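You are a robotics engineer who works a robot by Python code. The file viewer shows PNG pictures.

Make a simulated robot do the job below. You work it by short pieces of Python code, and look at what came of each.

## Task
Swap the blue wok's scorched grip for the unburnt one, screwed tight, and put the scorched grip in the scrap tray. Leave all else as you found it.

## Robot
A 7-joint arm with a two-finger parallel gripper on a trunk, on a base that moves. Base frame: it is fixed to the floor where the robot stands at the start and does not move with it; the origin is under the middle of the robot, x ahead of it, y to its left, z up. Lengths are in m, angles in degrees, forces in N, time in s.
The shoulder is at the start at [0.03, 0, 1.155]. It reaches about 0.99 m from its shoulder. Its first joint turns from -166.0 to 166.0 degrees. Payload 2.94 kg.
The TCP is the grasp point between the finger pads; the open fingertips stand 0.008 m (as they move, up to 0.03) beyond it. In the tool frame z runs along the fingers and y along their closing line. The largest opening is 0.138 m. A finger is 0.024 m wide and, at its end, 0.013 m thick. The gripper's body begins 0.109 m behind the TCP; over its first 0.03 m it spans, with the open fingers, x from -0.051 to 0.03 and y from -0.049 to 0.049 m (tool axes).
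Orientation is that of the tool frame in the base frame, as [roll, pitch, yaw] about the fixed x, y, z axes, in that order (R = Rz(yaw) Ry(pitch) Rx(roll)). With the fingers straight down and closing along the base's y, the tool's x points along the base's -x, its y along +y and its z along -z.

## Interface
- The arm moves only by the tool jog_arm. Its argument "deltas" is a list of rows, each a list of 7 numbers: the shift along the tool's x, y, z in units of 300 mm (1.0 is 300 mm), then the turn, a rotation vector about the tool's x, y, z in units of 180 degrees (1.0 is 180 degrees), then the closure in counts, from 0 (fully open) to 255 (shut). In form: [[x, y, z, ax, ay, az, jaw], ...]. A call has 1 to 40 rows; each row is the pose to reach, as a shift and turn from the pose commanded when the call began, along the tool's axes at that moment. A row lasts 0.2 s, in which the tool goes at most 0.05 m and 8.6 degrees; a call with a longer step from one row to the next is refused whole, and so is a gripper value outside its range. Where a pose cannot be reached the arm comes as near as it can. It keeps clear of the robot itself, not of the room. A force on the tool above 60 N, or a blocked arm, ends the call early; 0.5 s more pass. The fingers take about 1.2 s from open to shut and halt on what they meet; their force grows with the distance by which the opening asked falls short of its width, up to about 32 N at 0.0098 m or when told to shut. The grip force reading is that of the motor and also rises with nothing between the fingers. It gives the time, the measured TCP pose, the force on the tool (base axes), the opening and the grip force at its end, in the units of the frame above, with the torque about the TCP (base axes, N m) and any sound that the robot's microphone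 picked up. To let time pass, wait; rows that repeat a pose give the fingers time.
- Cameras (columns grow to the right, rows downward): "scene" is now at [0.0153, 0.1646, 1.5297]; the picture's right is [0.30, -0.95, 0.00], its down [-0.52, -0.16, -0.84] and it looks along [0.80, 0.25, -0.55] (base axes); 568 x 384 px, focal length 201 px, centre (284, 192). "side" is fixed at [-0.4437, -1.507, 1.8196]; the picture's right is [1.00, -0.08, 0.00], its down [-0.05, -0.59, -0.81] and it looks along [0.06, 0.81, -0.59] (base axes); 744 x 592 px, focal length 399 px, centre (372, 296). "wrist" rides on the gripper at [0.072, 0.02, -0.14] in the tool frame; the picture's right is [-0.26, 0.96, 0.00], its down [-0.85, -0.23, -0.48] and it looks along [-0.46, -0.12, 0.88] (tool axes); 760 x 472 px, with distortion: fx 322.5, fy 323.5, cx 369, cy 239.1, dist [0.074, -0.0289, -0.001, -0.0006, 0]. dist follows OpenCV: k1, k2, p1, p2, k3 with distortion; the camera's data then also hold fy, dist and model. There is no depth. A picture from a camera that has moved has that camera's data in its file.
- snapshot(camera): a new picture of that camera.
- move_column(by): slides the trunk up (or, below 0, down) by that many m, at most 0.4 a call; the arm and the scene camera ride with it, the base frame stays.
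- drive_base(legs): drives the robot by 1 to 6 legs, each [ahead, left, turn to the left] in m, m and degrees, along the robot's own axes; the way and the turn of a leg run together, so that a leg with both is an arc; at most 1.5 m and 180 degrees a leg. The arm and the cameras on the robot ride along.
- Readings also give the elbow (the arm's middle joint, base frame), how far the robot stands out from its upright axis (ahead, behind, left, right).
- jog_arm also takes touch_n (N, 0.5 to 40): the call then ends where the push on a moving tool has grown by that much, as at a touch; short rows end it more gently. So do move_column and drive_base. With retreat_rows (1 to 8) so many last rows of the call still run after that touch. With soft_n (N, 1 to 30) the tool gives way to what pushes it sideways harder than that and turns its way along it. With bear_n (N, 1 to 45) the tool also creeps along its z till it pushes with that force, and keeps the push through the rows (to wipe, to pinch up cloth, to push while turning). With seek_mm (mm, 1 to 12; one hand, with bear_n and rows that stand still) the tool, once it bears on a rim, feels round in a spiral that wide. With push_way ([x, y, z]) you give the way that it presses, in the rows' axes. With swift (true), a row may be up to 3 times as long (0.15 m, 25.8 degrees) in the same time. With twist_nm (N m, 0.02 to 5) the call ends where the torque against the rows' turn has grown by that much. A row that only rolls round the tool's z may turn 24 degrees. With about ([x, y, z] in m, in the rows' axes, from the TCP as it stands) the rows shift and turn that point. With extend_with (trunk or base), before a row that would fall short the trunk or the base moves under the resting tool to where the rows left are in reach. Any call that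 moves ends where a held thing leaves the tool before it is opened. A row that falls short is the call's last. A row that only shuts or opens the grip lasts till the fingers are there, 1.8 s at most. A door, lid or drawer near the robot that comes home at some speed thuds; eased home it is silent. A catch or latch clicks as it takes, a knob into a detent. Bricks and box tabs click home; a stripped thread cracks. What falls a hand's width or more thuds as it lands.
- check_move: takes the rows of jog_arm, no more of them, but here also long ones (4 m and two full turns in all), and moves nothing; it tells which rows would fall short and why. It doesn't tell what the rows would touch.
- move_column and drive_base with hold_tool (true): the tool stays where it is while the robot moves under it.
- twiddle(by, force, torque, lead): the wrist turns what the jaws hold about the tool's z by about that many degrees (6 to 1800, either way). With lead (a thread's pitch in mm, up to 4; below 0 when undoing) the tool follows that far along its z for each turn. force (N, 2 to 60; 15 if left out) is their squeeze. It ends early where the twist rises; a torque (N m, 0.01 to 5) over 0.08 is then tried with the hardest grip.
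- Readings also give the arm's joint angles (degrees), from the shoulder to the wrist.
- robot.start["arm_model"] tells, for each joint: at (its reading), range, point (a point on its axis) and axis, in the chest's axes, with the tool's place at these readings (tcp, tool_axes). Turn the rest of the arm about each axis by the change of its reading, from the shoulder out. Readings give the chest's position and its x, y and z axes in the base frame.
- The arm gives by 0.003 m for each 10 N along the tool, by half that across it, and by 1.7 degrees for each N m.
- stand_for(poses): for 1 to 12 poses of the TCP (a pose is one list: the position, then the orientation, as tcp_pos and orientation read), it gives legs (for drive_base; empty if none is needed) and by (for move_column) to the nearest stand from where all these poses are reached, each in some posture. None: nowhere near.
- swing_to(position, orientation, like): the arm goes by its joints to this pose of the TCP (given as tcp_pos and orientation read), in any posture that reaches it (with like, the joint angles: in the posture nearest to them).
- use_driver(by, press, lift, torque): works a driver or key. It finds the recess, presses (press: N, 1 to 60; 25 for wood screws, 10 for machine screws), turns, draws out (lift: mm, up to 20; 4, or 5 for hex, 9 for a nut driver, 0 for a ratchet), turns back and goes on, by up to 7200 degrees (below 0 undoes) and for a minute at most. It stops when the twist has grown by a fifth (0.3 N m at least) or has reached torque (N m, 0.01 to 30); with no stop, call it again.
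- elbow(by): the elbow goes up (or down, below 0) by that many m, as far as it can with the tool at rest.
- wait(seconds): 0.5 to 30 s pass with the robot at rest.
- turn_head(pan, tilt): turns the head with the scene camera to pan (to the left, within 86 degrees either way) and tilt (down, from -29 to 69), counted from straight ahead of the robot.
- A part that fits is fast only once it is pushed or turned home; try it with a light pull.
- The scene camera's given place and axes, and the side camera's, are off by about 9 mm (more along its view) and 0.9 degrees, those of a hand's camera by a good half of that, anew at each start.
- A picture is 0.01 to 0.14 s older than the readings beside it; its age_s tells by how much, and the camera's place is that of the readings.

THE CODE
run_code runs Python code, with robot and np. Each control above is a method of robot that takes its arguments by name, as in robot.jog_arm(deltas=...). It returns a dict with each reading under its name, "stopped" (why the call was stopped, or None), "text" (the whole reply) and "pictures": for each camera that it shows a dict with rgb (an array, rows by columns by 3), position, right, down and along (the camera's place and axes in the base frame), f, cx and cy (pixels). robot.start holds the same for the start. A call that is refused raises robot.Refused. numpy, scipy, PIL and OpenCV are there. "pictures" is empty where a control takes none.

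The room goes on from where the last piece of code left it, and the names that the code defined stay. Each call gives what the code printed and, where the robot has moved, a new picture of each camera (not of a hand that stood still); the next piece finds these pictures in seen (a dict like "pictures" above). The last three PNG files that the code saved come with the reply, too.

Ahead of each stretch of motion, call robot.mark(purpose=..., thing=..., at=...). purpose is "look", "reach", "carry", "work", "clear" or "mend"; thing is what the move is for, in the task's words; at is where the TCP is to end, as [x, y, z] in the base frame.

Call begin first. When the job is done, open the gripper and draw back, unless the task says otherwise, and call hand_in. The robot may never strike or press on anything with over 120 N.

Request:
begin()

```text
The code runs in /workdir/runs/start0.
t: 0.0
tcp_pos: [0.3557, -0.2451, 1.1371]
orientation: [-179.9, 0.0, 179.9]
contact_force: [-0.3, 0.6, -0.6]
moment: [-0.05, 0.02, 0.03]
grip_width: 0.138
grasp_force: 0.0
joint angles: [28.7, 6.0, -8.9, 106.3, 1.0, 67.8, -37.9]
elbow: [0.0896, -0.0396, 1.5083]
trunk travel left (down, up): [-0.375, 0.079]
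robot x, y, heading: [0.0004, -0.0029, -0.2]
stands out: [0.407, 0.283, 0.283, 0.338]
chest position: [-0.0004, 0.0004, 1.155]
chest axes: [[1.0, 0.0, 0.0], [0.0, 1.0, 0.0], [0.0, 0.0, 1.0]]
head pan, tilt: [17.3, 33.0]
at 0 s; pictures: scene, wrist, side
```

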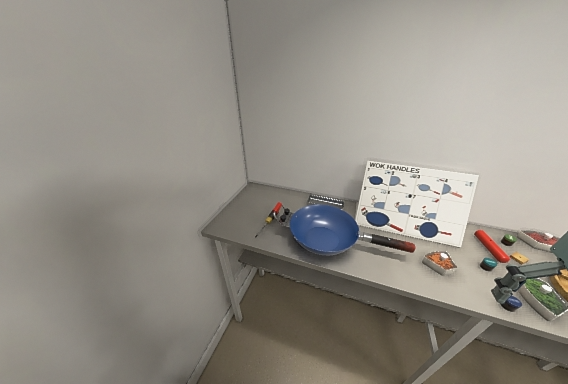

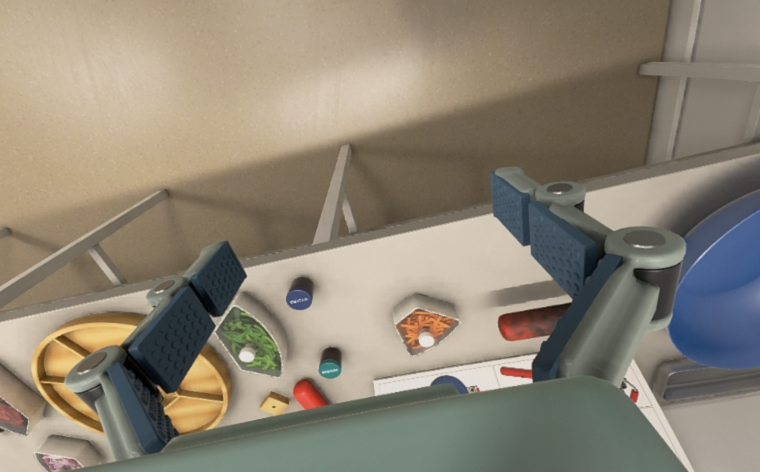

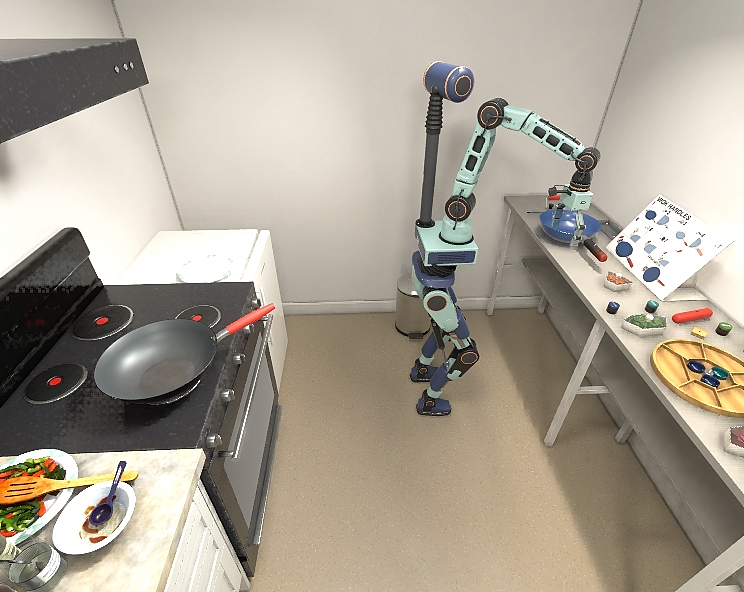

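```python
from PIL import Image
import cv2, json
print(robot.start.keys())
print(robot.start['arm_model'])
print(robot.start['text'])
P=robot.start['pictures']
for k,v in P.items():
    print(k,{a:b for a,b in v.items() if a!='rgb'})
def crop(img,x0,y0,x1,y1,s,name):
    im=Image.fromarray(img[y0:y1,x0:x1]).resize(((x1-x0)*s,(y1-y0)*s),Image.BICUBIC); im.save(name)
crop(P['scene']['rgb'],240,150,568,330,4,'a.png')
crop(P['side']['rgb'],490,160,744,440,4,'b.png')
```

```text
dict_keys(['stopped', 'text', 't', 'tcp_pos', 'orientation', 'contact_force', 'moment', 'grip_width', 'grasp_force', 'joint angles', 'elbow', 'trunk travel left (down, up)', 'robot x, y, heading', 'stands out', 'chest position', 'chest axes', 'head pan, tilt', 'pictures', 'arm_model'])
{'at': [28.7, 6.0, -8.88, 106.31, 1.01, 67.76, -37.91], 'range': [[-164.0, 164.0], [-84.0, 118.0], [-147.0, 147.0], [2.0, 147.0], [-164.0, 164.0], [-115.0, 115.0], [-172.0, 172.0]], 'point': [[0.03, 0.0, -0.14], [0.03, 0.0, 0.0], [0.0399, -0.0054, 0.1074], [0.09, -0.0388, 0.3545], [0.1823, -0.11, 0.3438], [0.3561, -0.2454, 0.2537], [0.3561, -0.2454, 0.1837]], 'axis': [[0.0, 0.0, -1.0], [0.4802, 0.8772, 0.0], [0.0917, -0.0502, 0.9945], [0.6092, 0.7929, -0.0161], [0.7303, -0.5688, -0.3784], [0.6145, 0.7889, 0.0001], [0.0001, 0.0, -1.0]], 'slides': [False, False, False, False, False, False, False], 'tcp': [0.3562, -0.2454, -0.0183], 'tool_axes': [[-1.0, 0.0001, -0.0001], [0.0001, 1.0, 0.0], [0.0001, 0.0, -1.0]]}
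t: 0.0
tcp_pos: [0.3557, -0.2451, 1.1371]
orientation: [-179.9, 0.0, 179.9]
contact_force: [-0.3, 0.6, -0.6]
moment: [-0.05, 0.02, 0.03]
grip_width: 0.138
grasp_force: 0.0
joint angles: [28.7, 6.0, -8.9, 106.3, 1.0, 67.8, -37.9]
elbow: [0.0896, -0.0396, 1.5083]
trunk travel left (down, up): [-0.375, 0.079]
robot x, y, heading: [0.0004, -0.0029, -0.2]
stands out: [0.407, 0.283, 0.283, 0.338]
chest position: [-0.0004, 0.0004, 1.155]
chest axes: [[1.0, 0.0, 0.0], [0.0, 1.0, 0.0], [0.0, 0.0, 1.0]]
head pan, tilt: [17.3, 33.0]
scene {'position': array([0.0153, 0.1646, 1.5297]), 'right': array([ 0.2971, -0.9548,  0.    ]), 'down': array([-0.5204, -0.1619, -0.8384]), 'along': array([ 0.8006,  0.2491, -0.545 ]), 'f': 201.3, 'cx': 284.0, 'cy': 192.0, 'age_s': 0.1}
wrist {'position': array([ 0.2827, -0.2263,  1.2765]), 'right': array([2.624e-01, 9.649e-01, 8.000e-04]), 'down': array([ 0.8487, -0.2311,  0.4758]), 'along': array([ 0.4593, -0.1242, -0.8795]), 'f': 322.5, 'cx': 369.0, 'cy': 239.1, 'fy': 323.5, 'dist': array([ 0.074 , -0.0289, -0.001 , -0.0006,  0.    ]), 'model': 'radial', 'age_s': 0.107}
side {'position': array([-0.4437, -1.507 ,  1.8196]), 'right': array([ 0.997 , -0.0779,  0.    ]), 'down': array([-0.0459, -0.5872, -0.8082]), 'along': array([ 0.0629,  0.8057, -0.589 ]), 'f': 398.9, 'cx': 372.0, 'cy': 296.0, 'age_s': 0.115}
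at 0 s; pictures: a.png, b.png
```

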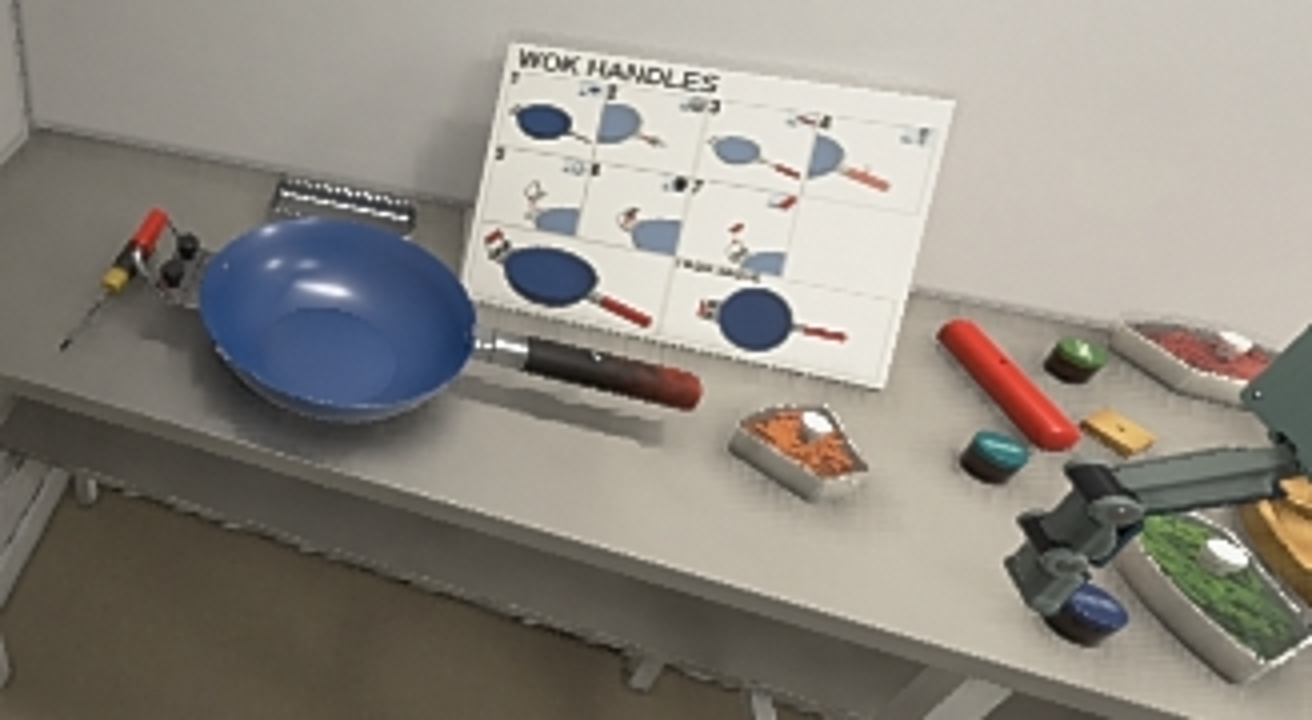

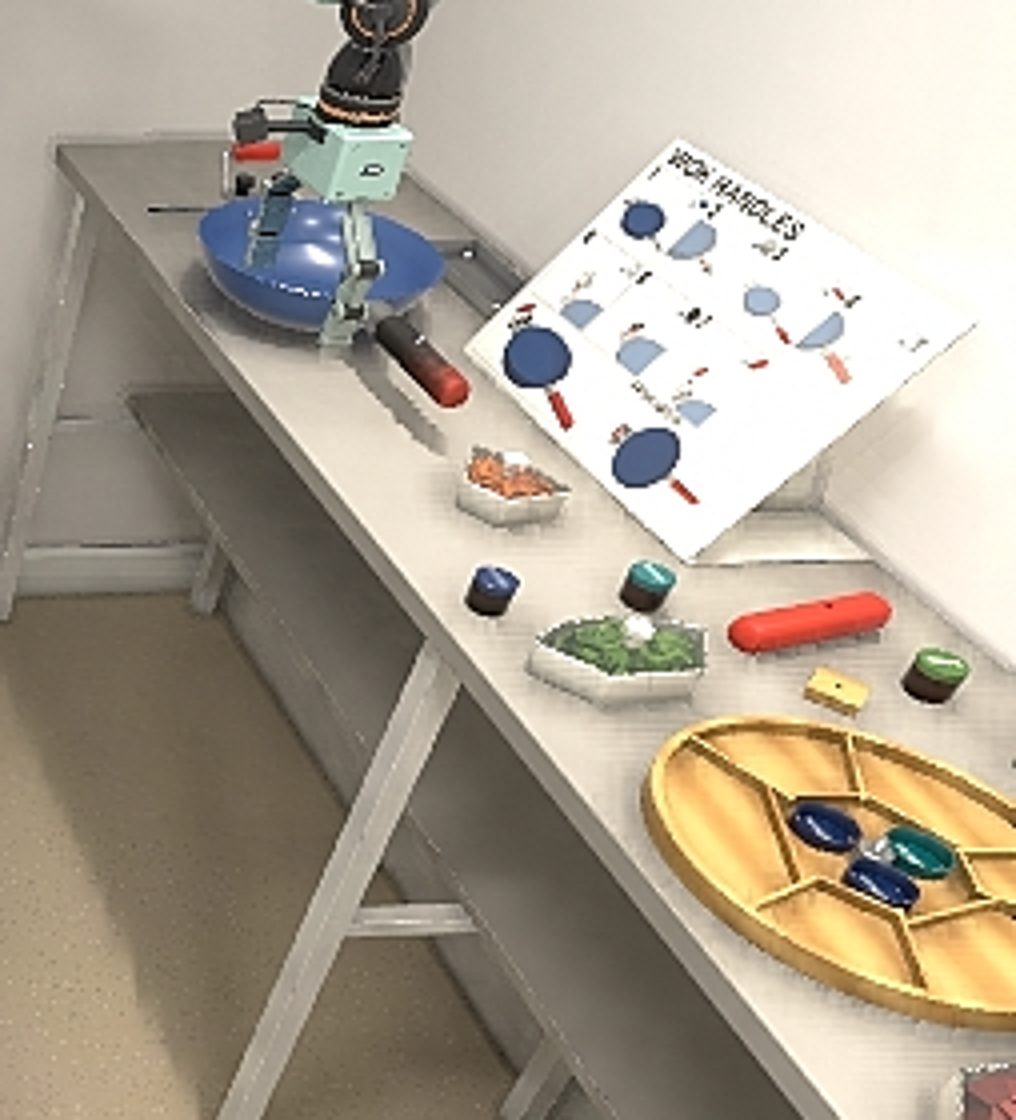

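```python
from scipy.spatial.transform import Rotation as Rot
np.set_printoptions(precision=4,suppress=True)
def ray(c,u,v):
    if 'dist' in c and c['dist'] is not None:
        K=np.array([[c['f'],0,c['cx']],[0,c['fy'],c['cy']],[0,0,1]])
        x,y=cv2.undistortPoints(np.array([[[u,v]]],float),K,np.array(c['dist']))[0,0]
    else:
        x,y=(u-c['cx'])/c['f'],(v-c['cy'])/c['f']
    d=np.array(c['right'])*x+np.array(c['down'])*y+np.array(c['along'])
    return np.array(c['position'],float),d/np.linalg.norm(d)
def proj(c,p):
    p=np.atleast_2d(p)-c['position']
    q=np.stack([p@c['right'],p@c['down'],p@c['along']],1)
    if 'dist' in c and c['dist'] is not None:
        K=np.array([[c['f'],0,c['cx']],[0,c['fy'],c['cy']],[0,0,1]])
        return cv2.projectPoints(q,np.zeros(3),np.zeros(3),K,np.array(c['dist']))[0][:,0]
    return np.stack([q[:,0]/q[:,2]*c['f']+c['cx'],q[:,1]/q[:,2]*c['f']+c['cy']],1)
def tri(*obs):
    A=np.zeros((3,3));b=np.zeros(3);rs=[]
    for c,u,v in obs:
        o,d=ray(c,u,v);M=np.eye(3)-np.outer(d,d);A+=M;b+=M@o;rs.append((o,M))
    p=np.linalg.solve(A,b)
    return p,[round(float(np.linalg.norm(M@(p-o))),4) for o,M in rs]
def onz(c,u,v,z):
    o,d=ray(c,u,v);return o+d*(z-o[2])/d[2]
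S=P['scene'];D=P['side'];W=P['wrist']
def s4(x,y):return (S,240+x/4,150+y/4)
def d4(x,y):return (D,490+x/4,160+y/4)
print('grip end',tri(s4(697,392),d4(455,395),(W,500,327)))
print('new grip hole',tri(s4(1001,359),d4(828,605)))
print('yellow',tri(s4(1121,428),d4(837,686),(W,274,402)))
print('blue cap',tri(s4(1092,605),d4(495,578),(W,299,298)))
print('teal cap',tri(s4(996,447),d4(650,574),(W,330,369)))
print('orange knob',tri(s4(817,424),d4(513,460),(W,426,339)))
print('driver tip',tri(s4(63,348),d4(150,209)))
print('table corner',tri((S,202,232),d4(57,148)))
print('sheet bottom right',tri(s4(884,387),d4(690,562),(W,374,380)))
print('sheet top right',tri(s4(955,100),d4(977,323)))
print('sheet top left',tri(s4(513,43),d4(678,139)))
print('sheet bottom left',tri(s4(460,302),d4(465,350)))
print('new grip ends',tri(s4(1062,437),d4(738,634)),tri(s4(950,330),d4(885,607)))
crop(W['rgb'],230,260,760,472,3,'a.png')
crop(S['rgb'],245,180,425,265,8,'b.png')
```

```text
grip end (array([ 0.6359, -0.1395,  0.9547]), [0.0041, 0.0058, 0.0098])
new grip hole (array([ 0.8205, -0.4646,  0.9209]), [0.0012, 0.0012])
yellow (array([ 0.7739, -0.5452,  0.8943]), [0.0065, 0.006, 0.0113])
blue cap (array([ 0.5398, -0.3997,  0.9177]), [0.0017, 0.0053, 0.0053])
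teal cap (array([ 0.6903, -0.4039,  0.9165]), [0.0026, 0.0043, 0.0064])
orange knob (array([ 0.6446, -0.2409,  0.94  ]), [0.0032, 0.0049, 0.0079])
driver tip (array([0.5672, 0.4626, 0.9006]), [0.0001, 0.0001])
table corner (array([0.527 , 0.7059, 0.8926]), [0.0032, 0.0032])
sheet bottom right (array([ 0.774 , -0.3546,  0.8884]), [0.0056, 0.0063, 0.0108])
sheet top right (array([ 0.9209, -0.364 ,  1.151 ]), [0.0006, 0.0006])
sheet top left (array([0.9307, 0.0506, 1.1532]), [0.001, 0.001])
sheet bottom left (array([0.7838, 0.0572, 0.893 ]), [0.0044, 0.0044])
new grip ends (array([ 0.7326, -0.4798,  0.9071]), [0.0015, 0.0015]) (array([ 0.8868, -0.4557,  0.9035]), [0.006, 0.006])
at 0 s; pictures: a.png, b.png
```

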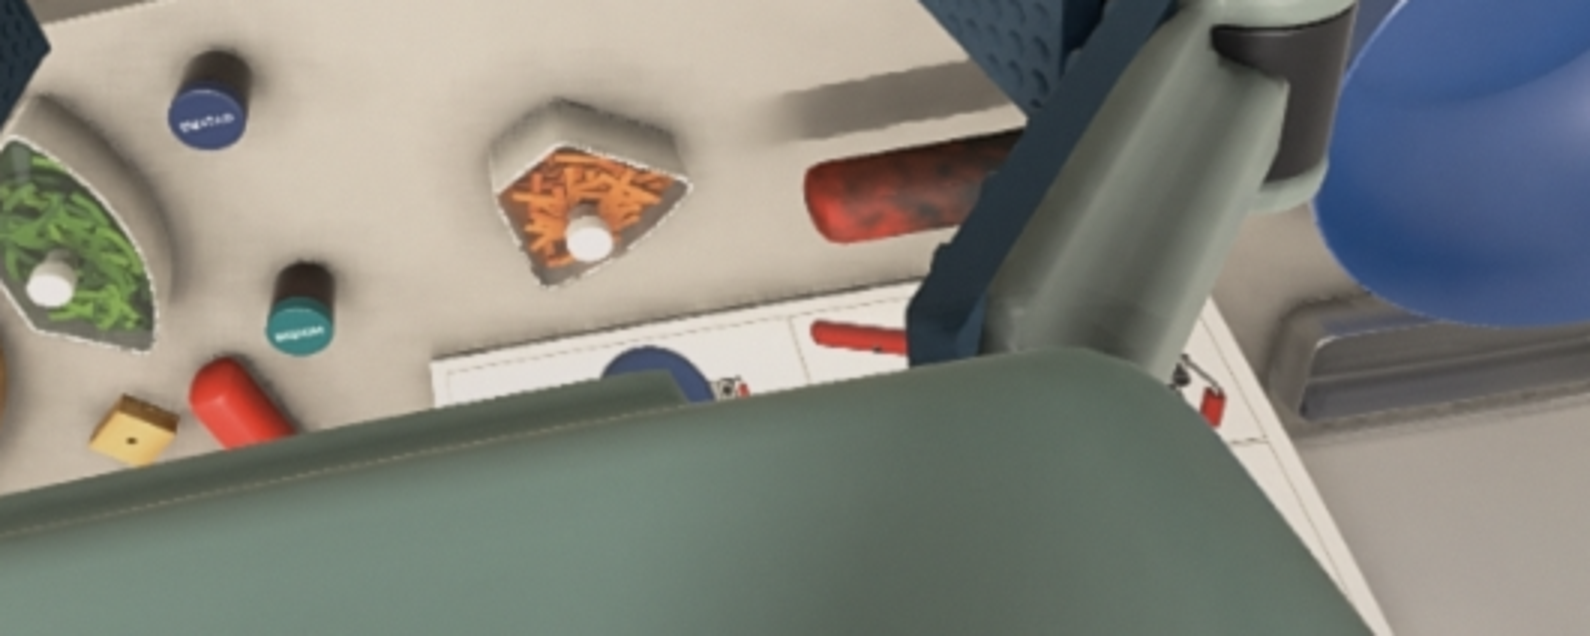

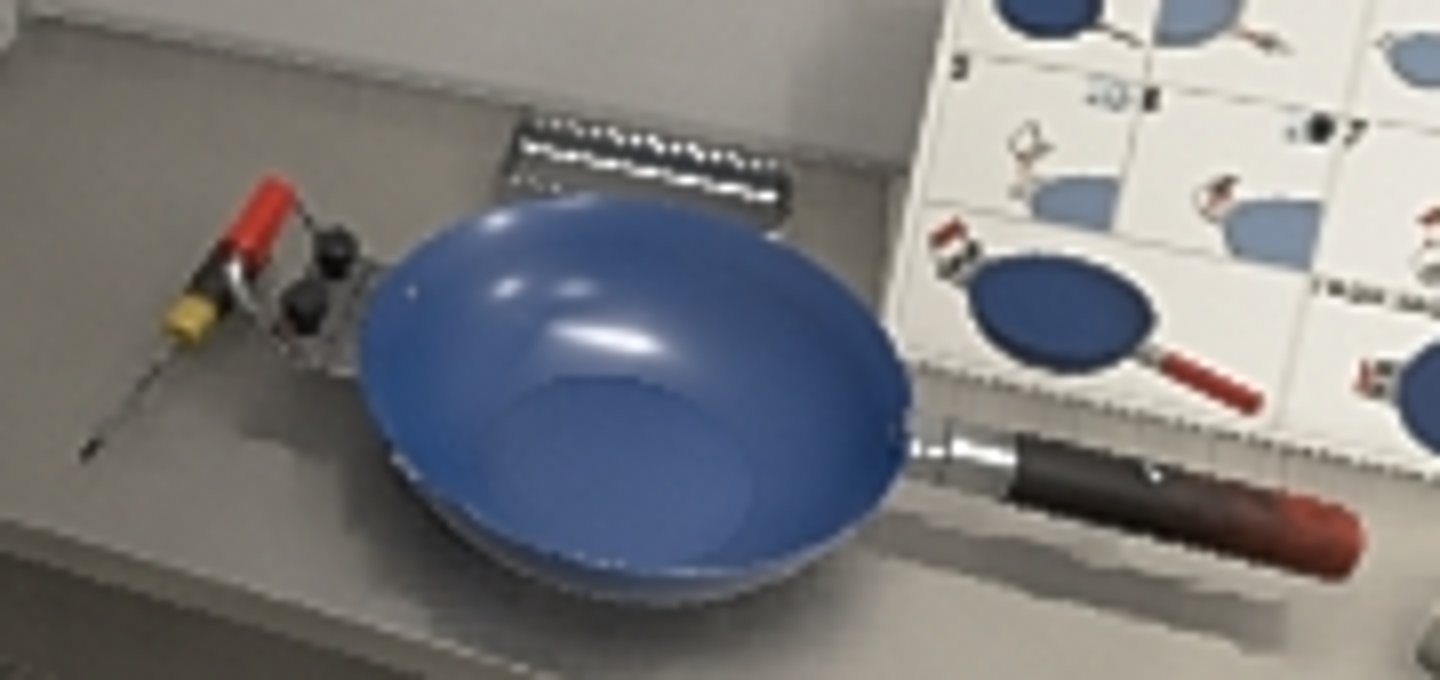

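```python
from scipy.spatial.transform import Slerp
st={'r':robot.start,'jaw':0}
def pose(r=None):
    r=r or st['r']
    return np.array(r['tcp_pos'],float),Rot.from_euler('xyz',r['orientation'],degrees=True)
def eul(R): return R.as_euler('xyz',degrees=True)
R_DOWN=Rot.from_matrix(np.array([[-1,0,0],[0,1,0],[0,0,-1]],float))
def Rz(a): return Rot.from_euler('z',a,degrees=True)
def Ry(a): return Rot.from_euler('y',a,degrees=True)
def Rx(a): return Rot.from_euler('x',a,degrees=True)
def mkrows(wps,v=0.04,w=7.0,start=None,ease=True,hold=0,smooth=0):
    """wps: list of (pos,Rot,jaw); returns rows for jog_arm"""
    p0,R0=start or pose()
    ps=[p0]+[np.array(a[0],float) for a in wps]; Rs=[R0]+[a[1] for a in wps]; js=[st['jaw']]+[a[2] for a in wps]
    L=[max(np.linalg.norm(ps[i+1]-ps[i])/v,np.degrees((Rs[i].inv()*Rs[i+1]).magnitude())/w,1e-3) for i in range(len(wps))]
    cum=np.r_[0,np.cumsum(L)];T=cum[-1]
    n=int(np.ceil(T))+(2 if ease else 0); n=max(n,1)
    if ease and n>=3:
        sp=np.ones(n); sp[0]=sp[-1]=0.35
        if n>=5: sp[1]=sp[-2]=0.75
        s=np.cumsum(sp)/sp.sum()*T
    else: s=np.arange(1,n+1)/n*T
    sl=Slerp(cum,Rot.concatenate(Rs));rows=[]
    for k,x in enumerate(s):
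        x=min(x,T)
        h=min(smooth,x,T-x)
        xs=np.linspace(x-h,x+h,9)
        p=np.array([np.interp(xs,cum,[q[i] for q in ps]).mean() for i in range(3)]);R=sl(x);j=np.interp(x,cum,js)
        rows.append(list(R0.inv().apply(p-p0)/0.3)+list((R0.inv()*R).as_rotvec()/np.pi)+[float(round(j))])
    rows+= [rows[-1]]*hold
    return [[float(a) for a in r] for r in rows]
def brief(r):
    print({k:r.get(k) for k in ['t','stopped','tcp_pos','orientation','contact_force','moment','grip_width','grasp_force','joint angles','robot x, y, heading','chest position']})
def go(wps,v=0.04,w=7.0,ease=True,hold=0,start=None,smooth=0,verbose=True,**kw):
    rows=mkrows(wps,v,w,start,ease,hold,smooth)
    r=robot.jog_arm(deltas=rows,**kw); st['r']=r; st['jaw']=rows[-1][6]
    if verbose: print(r['text'])
    return r
def chk(wps,start=None):
    r=robot.check_move(deltas=mkrows(wps,0.06,10,start,False)); print(r['text'] if isinstance(r,dict) else r); return r
Rl=Ry(-30)*R_DOWN
print(Rl.as_matrix())
chk([((0.64,-0.13,1.15),Rl,0)])
```

```text
[[-0.866  0.     0.5  ]
 [ 0.     1.     0.   ]
 [-0.5    0.    -0.866]]
every row is in reach
at 0 s; pictures: scene, wrist, side
```

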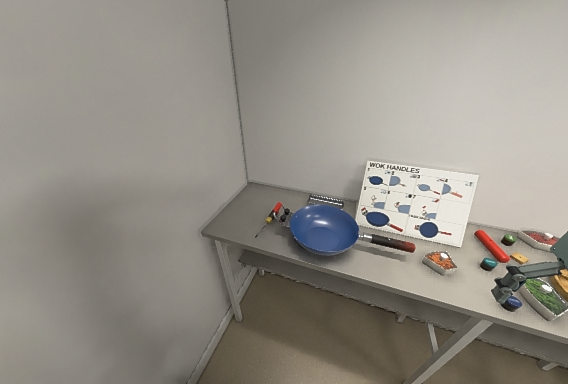

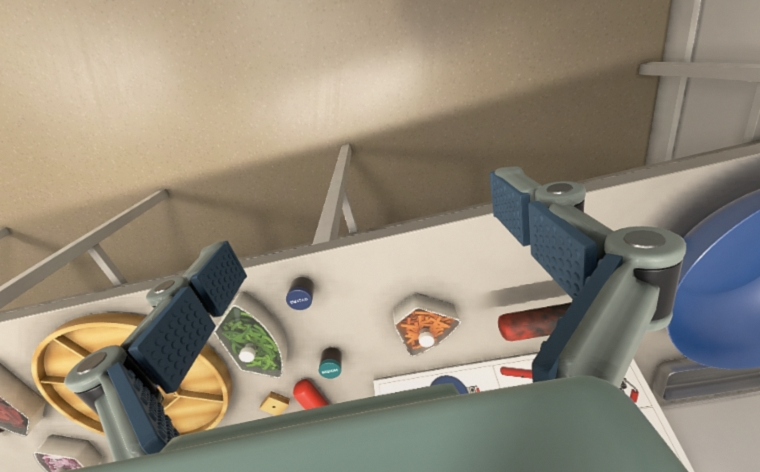

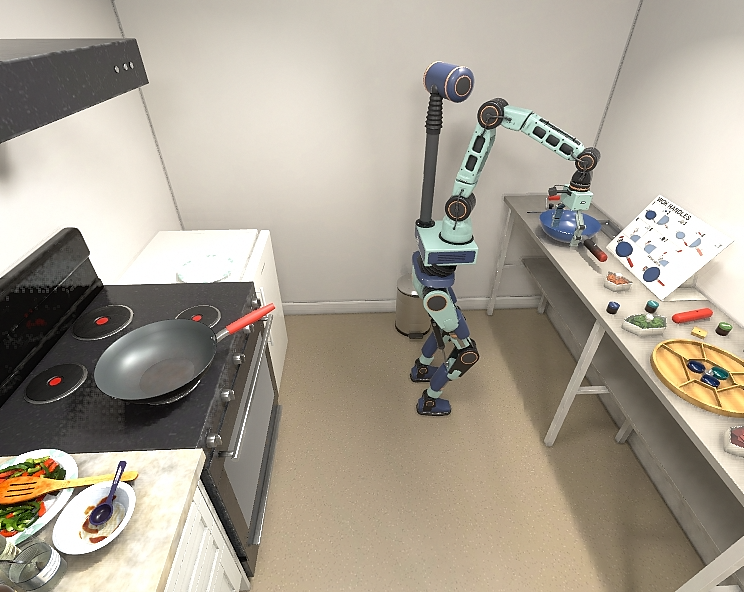

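```python
p0,R0=pose()
WC={k:R0.inv().apply(W[k]) for k in ['right','down','along']};WC['position']=R0.inv().apply(W['position']-p0)
print(WC)
def wcam(p,R):
    c=dict(W);c['position']=np.array(p)+R.apply(WC['position'])
    for k in ['right','down','along']: c[k]=R.apply(WC[k])
    return c
pts={'screw':(0.64,-0.035,0.97),'tl':(0.93,0.05,1.153),'tr':(0.92,-0.364,1.151),'bl':(0.784,0.057,0.893),'br':(0.774,-0.355,0.89),'yel':(0.774,-0.545,0.9),'newhole':(0.82,-0.465,0.92),'gripend':(0.636,-0.14,0.955)}
for p,R in [((0.64,-0.13,1.15),Rl),((0.66,-0.10,1.12),Ry(-35)*R_DOWN),((0.68,-0.10,1.12),Rz(0)*Ry(-35)*R_DOWN*Rz(10))]:
    c=wcam(p,R);print(c['position'],{k:proj(c,v)[0].round() for k,v in pts.items()})
```

```text
{'right': array([-0.2607,  0.9654, -0.0025]), 'down': array([-0.8491, -0.2304, -0.4754]), 'along': array([-0.4595, -0.1219,  0.8797]), 'position': array([ 0.073 ,  0.0184, -0.1394])}
[ 0.507  -0.1116  1.2342] {'screw': array([463.,   1.]), 'tl': array([580., 332.]), 'tr': array([242., 391.]), 'bl': array([520.,  81.]), 'br': array([202., 164.]), 'yel': array([ 71., 204.]), 'newhole': array([150., 221.]), 'gripend': array([324.,  31.])}
[ 0.5202 -0.0816  1.1923] {'screw': array([430., -19.]), 'tl': array([558., 338.]), 'tr': array([210., 401.]), 'bl': array([505.,  67.]), 'br': array([154., 159.]), 'yel': array([ 11., 204.]), 'newhole': array([102., 221.]), 'gripend': array([265.,  15.])}
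[ 0.5437 -0.0692  1.1948] {'screw': array([386., -70.]), 'tl': array([604., 307.]), 'tr': array([248., 417.]), 'bl': array([496.,  21.]), 'br': array([158., 186.]), 'yel': array([ 38., 251.]), 'newhole': array([122., 254.]), 'gripend': array([221.,   9.])}
at 0 s; pictures: none, as the robot has not moved
```

```python
pl=np.array((0.63,-0.10,1.12));Rl=Ry(-22)*R_DOWN
c=wcam(pl,Rl);print({k:proj(c,v)[0].round() for k,v in pts.items()})
robot.mark(purpose='look',thing="the scorched grip's screw and the sheet",at=list(pl))
r=go([(pl,Rl,0)])
w1=robot.snapshot(camera='wrist')['pictures']['wrist']
Image.fromarray(w1['rgb'][::-1,::-1]).resize((1520,944),Image.BICUBIC).save('a.png')
```

```text
{'screw': array([435.,  80.]), 'tl': array([582., 407.]), 'tr': array([214., 463.]), 'bl': array([505., 145.]), 'br': array([197., 218.]), 'yel': array([ 67., 256.]), 'newhole': array([141., 273.]), 'gripend': array([306., 104.])}
t: 2.5
tcp_pos: [0.6309, -0.1001, 1.1191]
orientation: [-179.8, 21.9, 179.9]
contact_force: [0.6, 0.6, -0.4]
moment: [-0.01, -0.02, 0.0]
grip_width: 0.138
grasp_force: 0.0
joint angles: [11.4, 23.1, 0.2, 89.1, 5.3, 46.4, -14.1]
elbow: [0.1975, -0.0336, 1.4735]
joints allow a turn about the tool's z of: [220.0, -200.0]
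trunk travel left (down, up): [-0.375, 0.079]
robot x, y, heading: [0.0004, -0.0029, -0.2]
stands out: [0.645, 0.283, 0.283, 0.283]
chest position: [-0.0005, 0.0004, 1.155]
chest axes: [[1.0, 0.0, 0.0001], [0.0, 1.0, 0.0], [-0.0001, 0.0, 1.0]]
head pan, tilt: [17.3, 33.0]
at 2 s; pictures: scene, wrist, side, a.png
```

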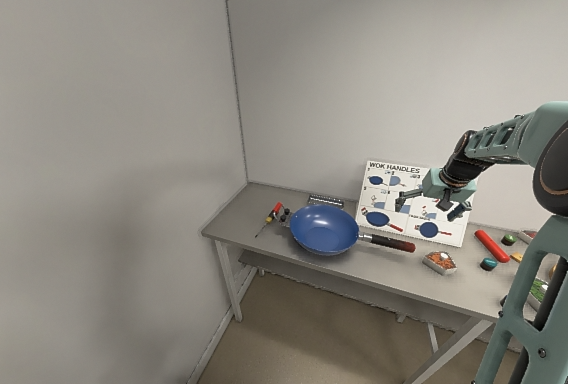

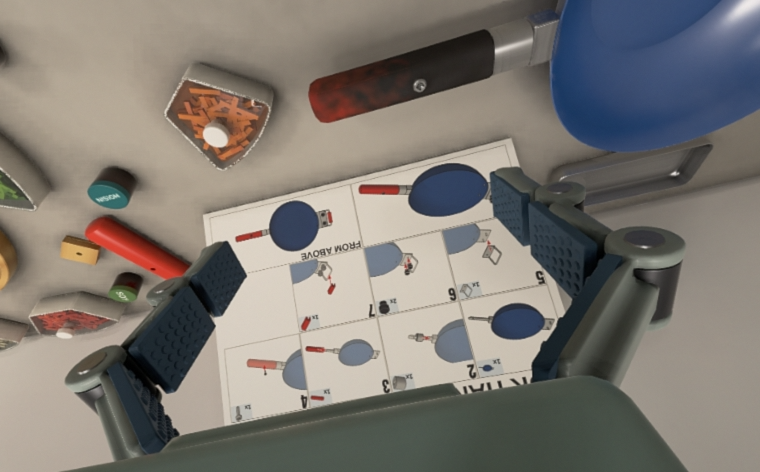

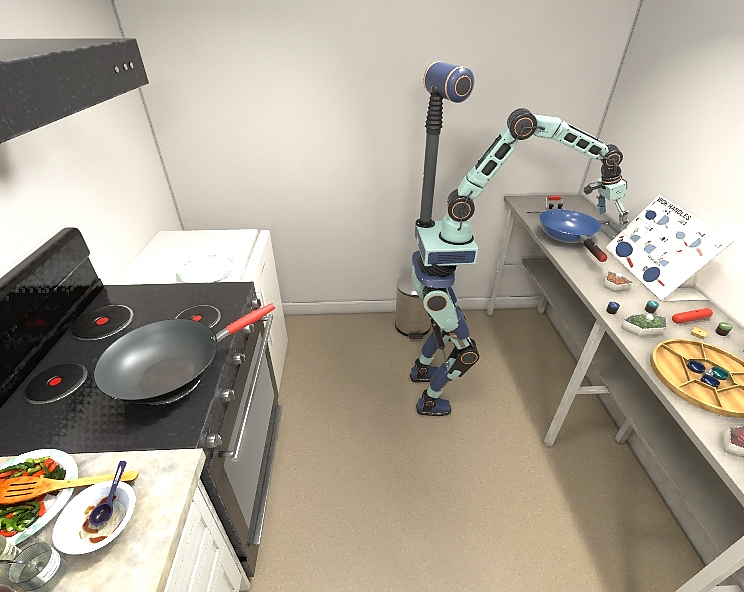

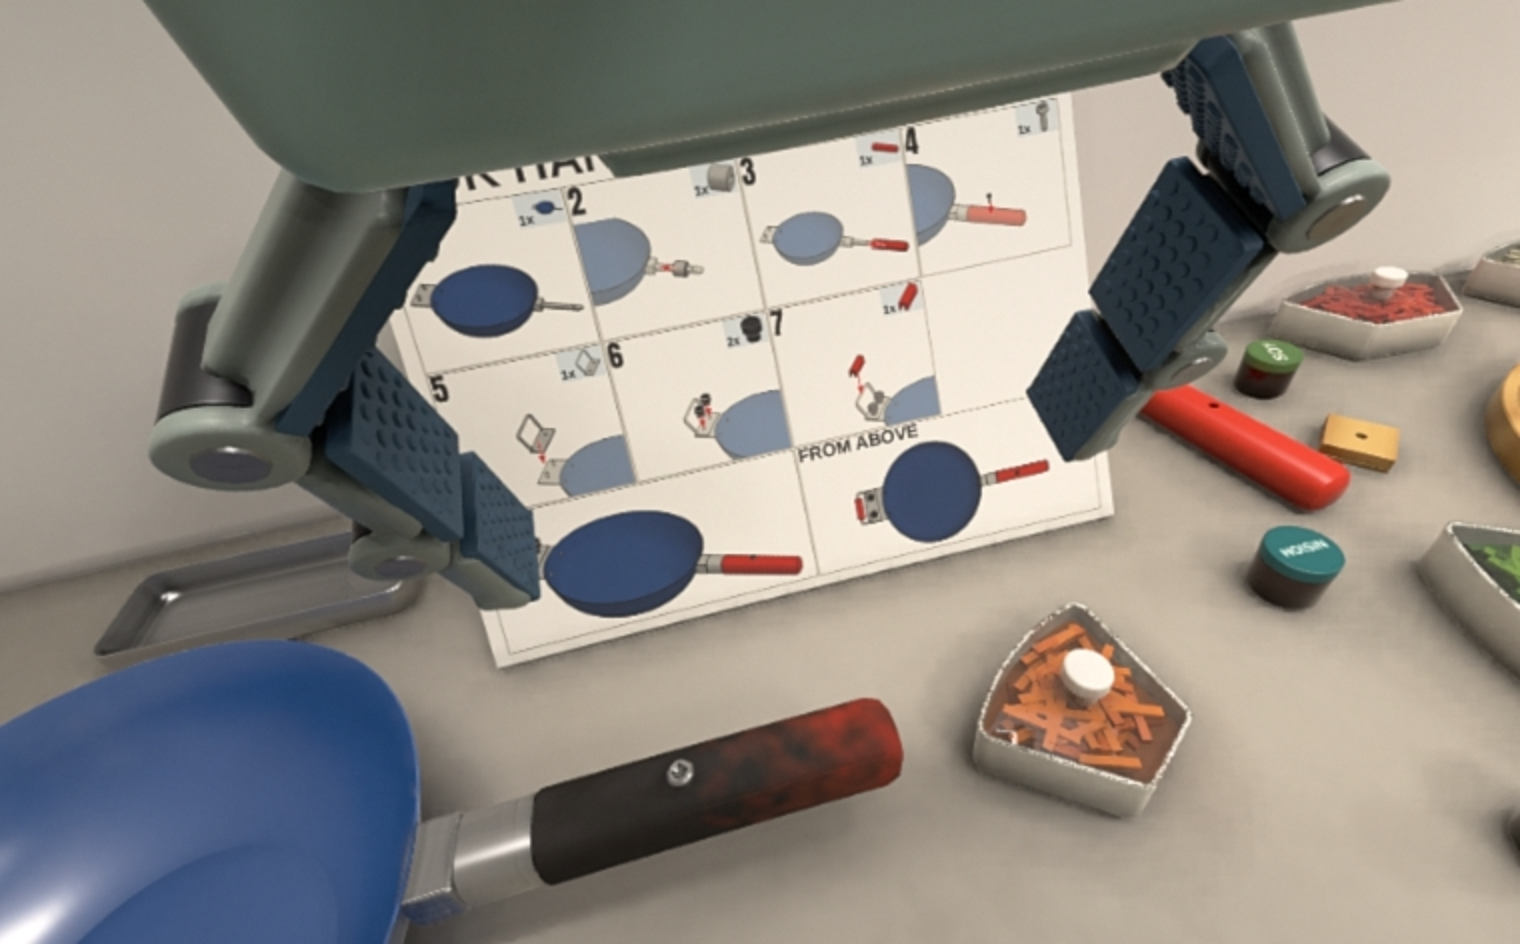

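```python
def avg(cam,n=6):
    cs=[robot.snapshot(camera=cam)['pictures'][cam] for _ in range(n)]
    c=dict(cs[-1]);c['rgb']=np.mean([a['rgb'].astype(float) for a in cs],0).round().astype(np.uint8);return c
w1=avg('wrist')
def cropf(img,x0,y0,x1,y1,s,name,flip=True):
    a=img[y0:y1,x0:x1]
    if flip:a=a[::-1,::-1]
    Image.fromarray(a).resize(((x1-x0)*s,(y1-y0)*s),Image.LANCZOS).save(name)
cropf(w1['rgb'],220,300,560,430,4,'a.png')
crop(w1['rgb'],290,0,580,140,5,'b.png')
crop(w1['rgb'],395,65,445,105,20,'c.png')
```

```text
at 2 s; pictures: a.png, b.png, c.png
```

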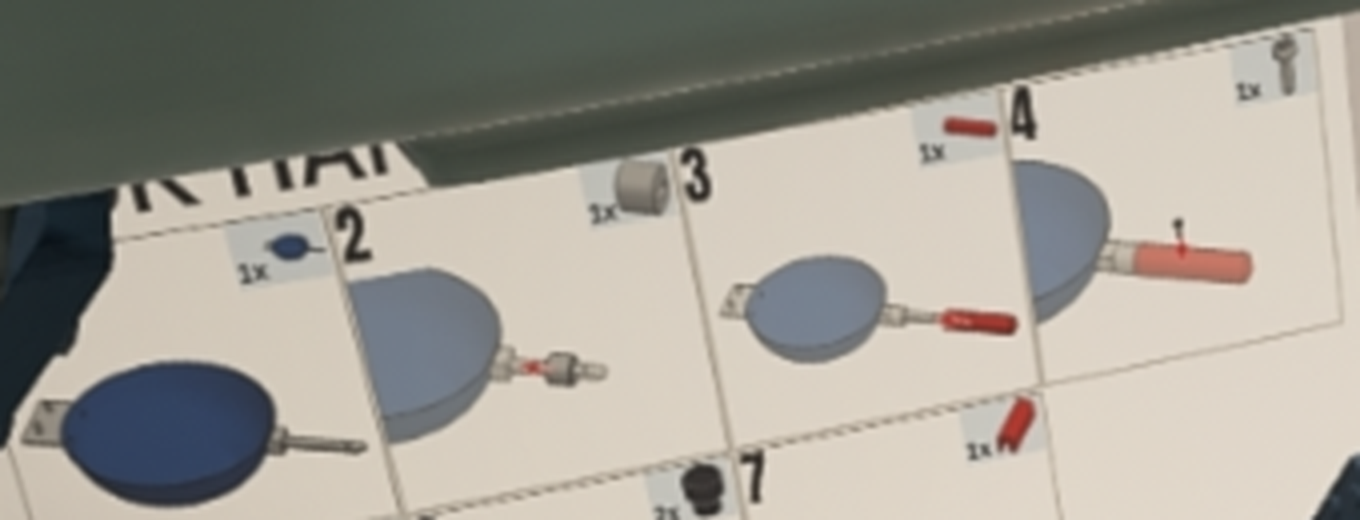

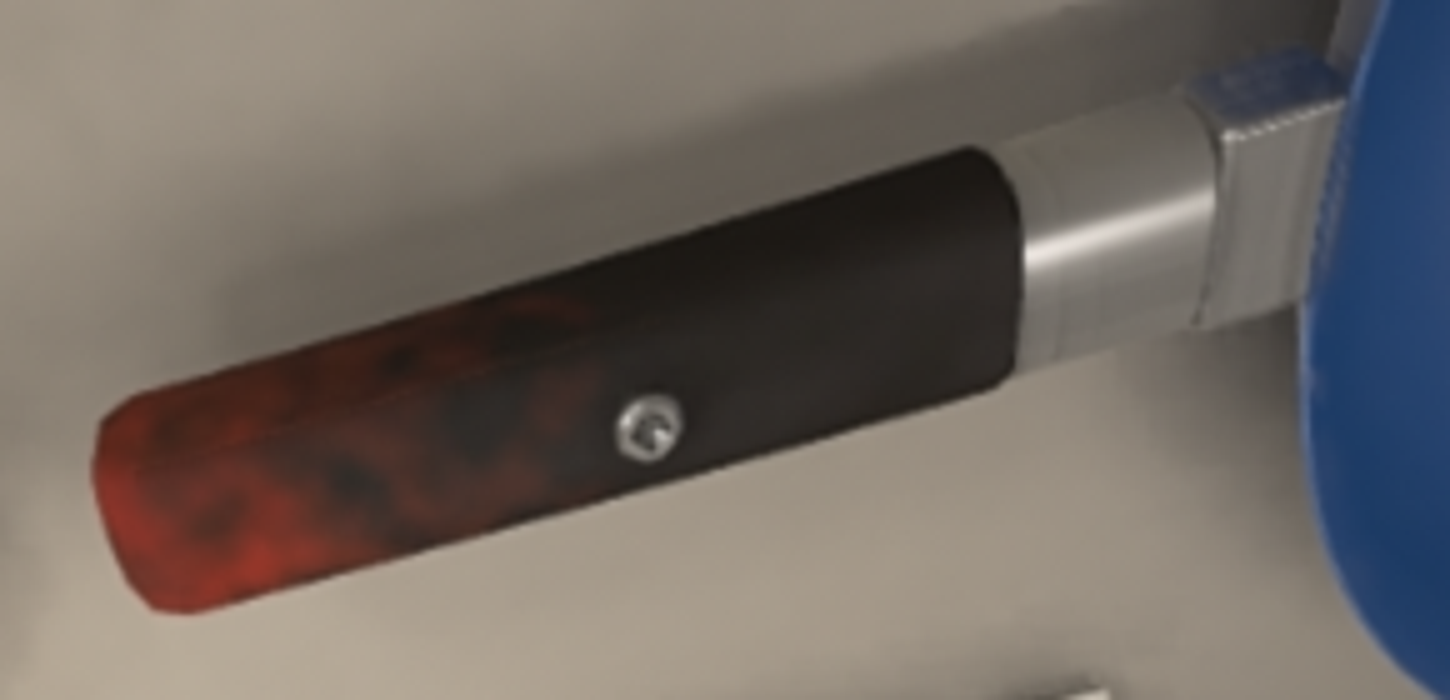

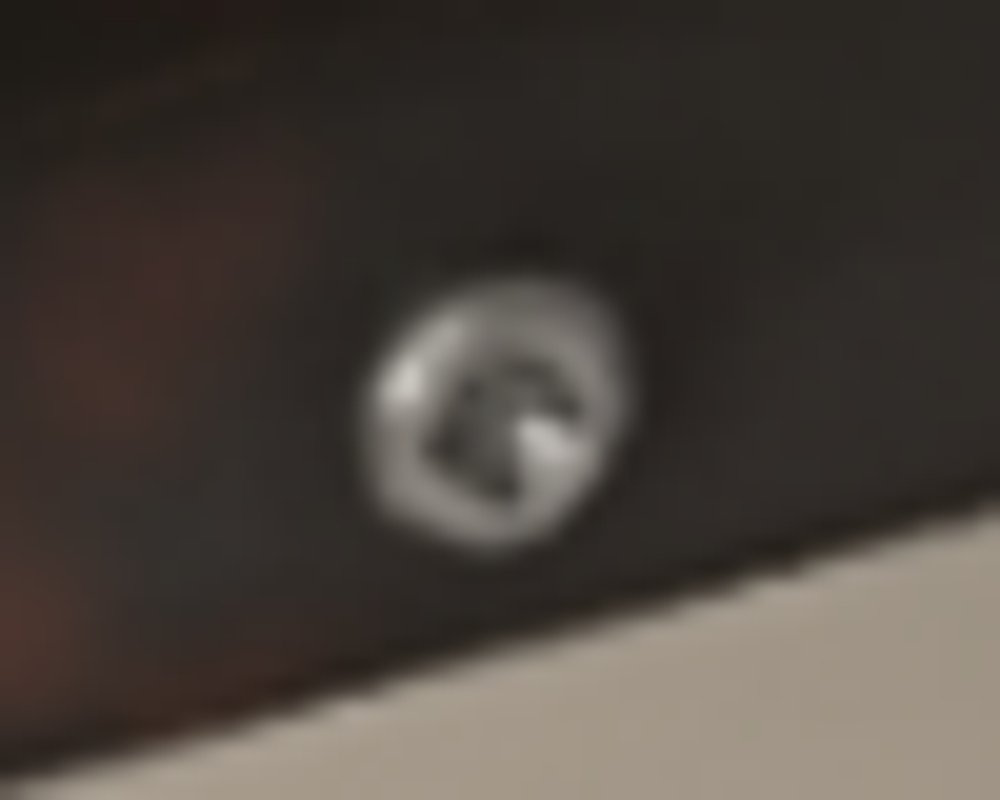

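```python
def f2(x,y):return (w1,760-x/2,472-y/2)
print('screw',tri((w1,420,85.5),(S,389.3,239)))
print('yellow hole',tri(f2(1361,436),(W,230+131/3,260+440/3)),tri(f2(1361,436),d4(837,686)))
print('orange knob',tri(f2(1088,672),(W,230+589/3,260+239/3)))
print('teal',tri(f2(1302,549),(W,230+299/3,260+326/3)))
print('sheet br',tri(f2(1112,516),(W,230+432/3,260+362/3)))
print('new hole',tri(f2(1214,405),d4(828,605)))
for u,v in [(20,316),(330,244),(600,183),(750,148)]: print('edge',onz(W,u,v,0.885))
for u,v in [(202,232),(300,263),(400,293),(500,323)]: print('edgeS',onz(S,u,v,0.89))
print('foot',onz(D,549,445,0),onz(W,347,146,0),onz(W,165,191,0),onz(W,641,69,0))
print('tray',[onz(*f2(*q),0.905) for q in [(95,652),(145,577),(420,600)]],[onz(*s4(*q),0.905) for q in [(283,178),(415,202)]])
print('wall',[onz(*s4(*q),0.89) for q in [(32,130),(460,205),(915,293)]])
print('driver',[onz(*s4(*q),0.903) for q in [(63,348),(108,290),(122,268),(135,245)]])
print('helper',tri(s4(160,215),d4(278,151)),tri(s4(138,245),d4(236,153)))
```

```text
screw (array([ 0.6367, -0.0496,  0.9785]), [0.0004, 0.0004])
yellow hole (array([ 0.7837, -0.5468,  0.8876]), [0.0033, 0.0033]) (array([ 0.7823, -0.5424,  0.8947]), [0.0006, 0.0006])
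orange knob (array([ 0.653 , -0.2402,  0.9262]), [0.0029, 0.0029])
teal (array([ 0.6974, -0.4075,  0.9064]), [0.0042, 0.0042])
sheet br (array([ 0.7763, -0.3516,  0.8791]), [0.0026, 0.0026])
new hole (array([ 0.8274, -0.4586,  0.9156]), [0.0016, 0.0016])
edge [ 0.4764 -0.8214  0.885 ]
edge [ 0.4804 -0.3359  0.885 ]
edge [0.4866 0.013  0.885 ]
edge [0.4883 0.1737 0.885 ]
edgeS [0.5333 0.7093 0.89  ]
edgeS [0.5028 0.2529 0.89  ]
edgeS [ 0.4861 -0.0887  0.89  ]
edgeS [ 0.4732 -0.352   0.89  ]
foot [ 0.5533 -0.38    0.    ] [ 0.5329 -0.3815  0.    ] [ 0.5181 -1.1485  0.    ] [0.5619 0.6556 0.    ]
tray [array([0.8616, 0.3029, 0.905 ]), array([0.9244, 0.3024, 0.905 ]), array([0.8362, 0.1091, 0.905 ])] [array([0.9529, 0.2998, 0.905 ]), array([0.9483, 0.1203, 0.905 ])]
wall [array([0.9924, 0.7057, 0.89  ]), array([0.9816, 0.0603, 0.89  ]), array([ 0.9557, -0.4535,  0.89  ])]
driver [array([0.5651, 0.4614, 0.903 ]), array([0.665 , 0.4492, 0.903 ]), array([0.7066, 0.4475, 0.903 ]), array([0.7528, 0.4475, 0.903 ])]
helper (array([0.684 , 0.3909, 1.0098]), [0.0002, 0.0002]) (array([0.6319, 0.3979, 1.006 ]), [0.0004, 0.0004])
at 2 s; pictures: none, as the robot has not moved
```

```python
from scipy.optimize import least_squares
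AM=robot.start['arm_model']
q_at=np.array(AM['at']);qr=np.array(AM['range']);JP=np.array(AM['point']);JA=np.array(AM['axis']);JA/=np.linalg.norm(JA,axis=1)[:,None]
def fk(q,chest=(0,0,1.155),hd=0):
    R=Rot.identity();t=np.zeros(3);pp=[]
    for i in range(7):
        pp.append(R.apply(JP[i])+t)
        Ri=Rot.from_rotvec(JA[i]*np.radians(q[i]-q_at[i]));ti=JP[i]-Ri.apply(JP[i])
        t=R.apply(ti)+t;R=R*Ri
    H=Rz(hd)
    return H.apply(R.apply(AM['tcp'])+t)+chest,H*R*Rot.from_matrix(np.array(AM['tool_axes']).T),H.apply(np.array(pp))+chest
print(fk(st['r']['joint angles'])[0],eul(fk(st['r']['joint angles'])[1]))
def ik(p,R,q0,chest,hd=0):
    q0=np.clip(np.array(q0,float),qr[:,0]+.1,qr[:,1]-.1)
    def f(q):
        a,b,_=fk(q,chest,hd);return np.r_[(a-p)*1000,np.degrees((b.inv()*R).as_rotvec())*3,(q-q0)*0.02]
    s=least_squares(f,q0,bounds=(qr[:,0],qr[:,1]));return s.x.round(1),np.abs(s.fun[:6]).max().round(2)
R_H=Ry(-90)*R_DOWN   # fingers ahead, tool x down
R_H2=R_H*Rz(180)     # camera on top
print(R_H.as_matrix(),R_H2.as_matrix())
for ch in [(0.13,0.10,1.155),(0.13,0.0,1.155)]:
    q=st['r']['joint angles']
    for n,p,R in [('drv',(0.73,0.455,0.91),R_DOWN),('mid',(0.6,0.5,1.0),Rz(90)*R_DOWN),('edge',(0.52,0.5,0.91),Rz(180)*R_DOWN),('m',(0.47,0.5,0.97),Ry(-45)*Rz(180)*R_DOWN),('beh',(0.48,0.5,0.895),R_H2),('scr',(0.637,-0.05,1.16),Rz(180)*R_DOWN)]:
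        q,e=ik(np.array(p),R,q,ch);print(n,q,e,fk(q,ch)[2][3])
    q=st['r']['joint angles']
    for n,p,R in [('drv',(0.73,0.455,0.91),R_DOWN),('mid',(0.6,0.5,1.0),Rz(-90)*R_DOWN),('edge',(0.52,0.5,0.91),Rz(180)*R_DOWN),('m',(0.47,0.5,0.97),Ry(-45)*Rz(180)*R_DOWN),('beh',(0.48,0.5,0.895),R_H2),('scr',(0.637,-0.05,1.16),Rz(180)*R_DOWN)]:
        q,e=ik(np.array(p),R,q,ch);print(n,q,e,fk(q,ch)[2][3])
```

```text
[ 0.6312 -0.1007  1.1197] [-179.748    21.8569  179.9856]
[[-0.  0.  1.]
 [ 0.  1.  0.]
 [-1.  0. -0.]] [[ 0.  0.  1.]
 [ 0. -1.  0.]
 [ 1.  0. -0.]]
drv [-32.8  63.   -2.2  50.2   2.2  66.8  31. ] 0.02 [0.4433 0.2811 1.288 ]
mid [-30.6  43.5  19.4  74.7 -14.7  64.3 -38.6] 0.01 [0.3876 0.2479 1.3939]
edge [ -21.5   48.1   38.6   92.9  -36.    52.  -106.4] 0.01 [0.4181 0.2247 1.3755]
m [-44.1  35.7  35.2 119.5 -86.7  61.6 -39.8] 0.02 [0.3134 0.2762 1.4311]
beh [ -71.1   71.8   12.8  106.6 -105.5  101.2   -5.2] 0.01 [0.2669 0.4359 1.2358]
scr [  61.1   72.7  114.5   84.5  -73.5  115.  -149.2] 0.02 [ 0.3513 -0.1821  1.2757]
drv [-32.8  63.   -2.2  50.2   2.2  66.8  31. ] 0.02 [0.4433 0.2811 1.288 ]
mid [-56.1  44.1 -23.1  74.6  17.5  64.8 121.4] 0.01 [0.3234 0.3193 1.3916]
edge [-94.2  86.2 -90.4  97.4  89.9  89.9 172. ] 14.41 [0.1678 0.4607 1.1791]
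m [-130.5   66.1  -77.   128.5   90.    20.2  172. ] 28.06 [-0.0305  0.3743  1.2938]
beh [-126.8   90.3  -47.1  106.6  126.9  -42.6  163.8] 0.02 [-0.0356  0.4031  1.1298]
scr [-31.2  43.  -82.1  84.5  42.6  88.7 130.8] 0.03 [0.3905 0.2    1.4151]
drv [-38.8  82.3  -1.9  11.2   1.9  84.   38.4] 5.82 [0.4423 0.2256 1.1693]
mid [-42.4  57.   15.6  48.1 -13.4  76.2 -35.8] 0.01 [0.39   0.2225 1.3234]
edge [ -35.4   57.1   34.1   71.3  -32.5   61.  -107.2] 0.01 [0.4078 0.1997 1.3268]
m [-59.6  42.9  23.1  98.9 -76.6  61.2 -50.8] 0.02 [0.284  0.2381 1.3973]
beh [-82.   75.1   3.3  86.1 -97.8  90.7 -19.1] 0.01 [0.2076 0.3535 1.2146]
scr [  43.5   22.1   49.6   89.1  -17.1   76.8 -172. ] 0.04 [ 0.2911 -0.0884  1.4802]
drv [-38.8  82.3  -1.9  11.2   1.9  84.   38.4] 5.82 [0.4423 0.2256 1.1693]
mid [-56.3  57.4 -19.   48.1  16.4  76.5 131.9] 0.02 [0.3472 0.2607 1.3217]
edge [-93.5  78.2 -80.2  89.3  90.   78.1 172. ] 35.72 [0.172  0.355  1.2229]
m [-123.2   60.4  -66.1  117.    90.     9.1  172. ] 49.99 [0.011  0.2848 1.3207]
beh [-115.7   87.5  -43.1   86.1  125.3  -55.2  152. ] 0.02 [0.0246 0.3352 1.1457]
scr [-121.   -44.   -92.2   89.1  136.   -89.1   28.7] 0.02 [ 0.3186 -0.1975  1.4131]
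at 2 s; pictures: none, as the robot has not moved
```

```python
robot.mark(purpose='reach',thing='the screwdriver',at=[0.72,0.46,1.09])
r=robot.drive_base(legs=[[0.13,0.115,0]]);st['r']=r;print(r['text'])
w2=avg('wrist',3)
r=go([((0.72,0.25,1.15),Ry(-10)*R_DOWN,70),((0.70,0.47,1.09),R_DOWN,140)],smooth=1.5)
w3=avg('wrist');s3=avg('scene')
Image.fromarray(w2['rgb']).save('a.png')
Image.fromarray(w3['rgb']).resize((1520,944),Image.BICUBIC).save('b.png')
```

```text
t: 4.5
tcp_pos: [0.7582, 0.0158, 1.1189]
orientation: [-179.9, 22.1, -180.0]
contact_force: [1.4, -0.9, -0.2]
moment: [-0.01, 0.03, 0.0]
grip_width: 0.138
grasp_force: 0.1
joint angles: [11.5, 22.9, 0.3, 89.4, 5.6, 46.1, -14.3]
elbow: [0.3268, 0.0824, 1.4718]
trunk travel left (down, up): [-0.375, 0.079]
robot x, y, heading: [0.1277, 0.1158, 0.0]
stands out: [0.645, 0.283, 0.283, 0.283]
chest position: [0.1283, 0.1161, 1.1544]
chest axes: [[1.0, 0.0001, 0.0001], [-0.0001, 1.0, 0.0], [-0.0001, 0.0, 1.0]]
head pan, tilt: [17.3, 33.0]
t: 8.3
tcp_pos: [0.7004, 0.468, 1.0894]
orientation: [179.8, 0.1, 179.9]
contact_force: [0.3, 1.2, -0.2]
moment: [-0.01, 0.03, 0.01]
grip_width: 0.0623
grasp_force: 0.0
joint angles: [-30.7, 49.0, 5.4, 47.1, -3.9, 83.9, 34.7]
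elbow: [0.4113, 0.2694, 1.3636]
joints allow a turn about the tool's z of: [150.0, -220.0]
trunk travel left (down, up): [-0.375, 0.079]
robot x, y, heading: [0.128, 0.1161, 0.0]
stands out: [0.623, 0.283, 0.405, 0.283]
chest position: [0.1287, 0.1164, 1.1544]
chest axes: [[1.0, 0.0001, 0.0], [-0.0001, 1.0, 0.0001], [0.0, -0.0001, 1.0]]
head pan, tilt: [17.3, 33.0]
at 8 s; pictures: scene, wrist, side, a.png, b.png
```

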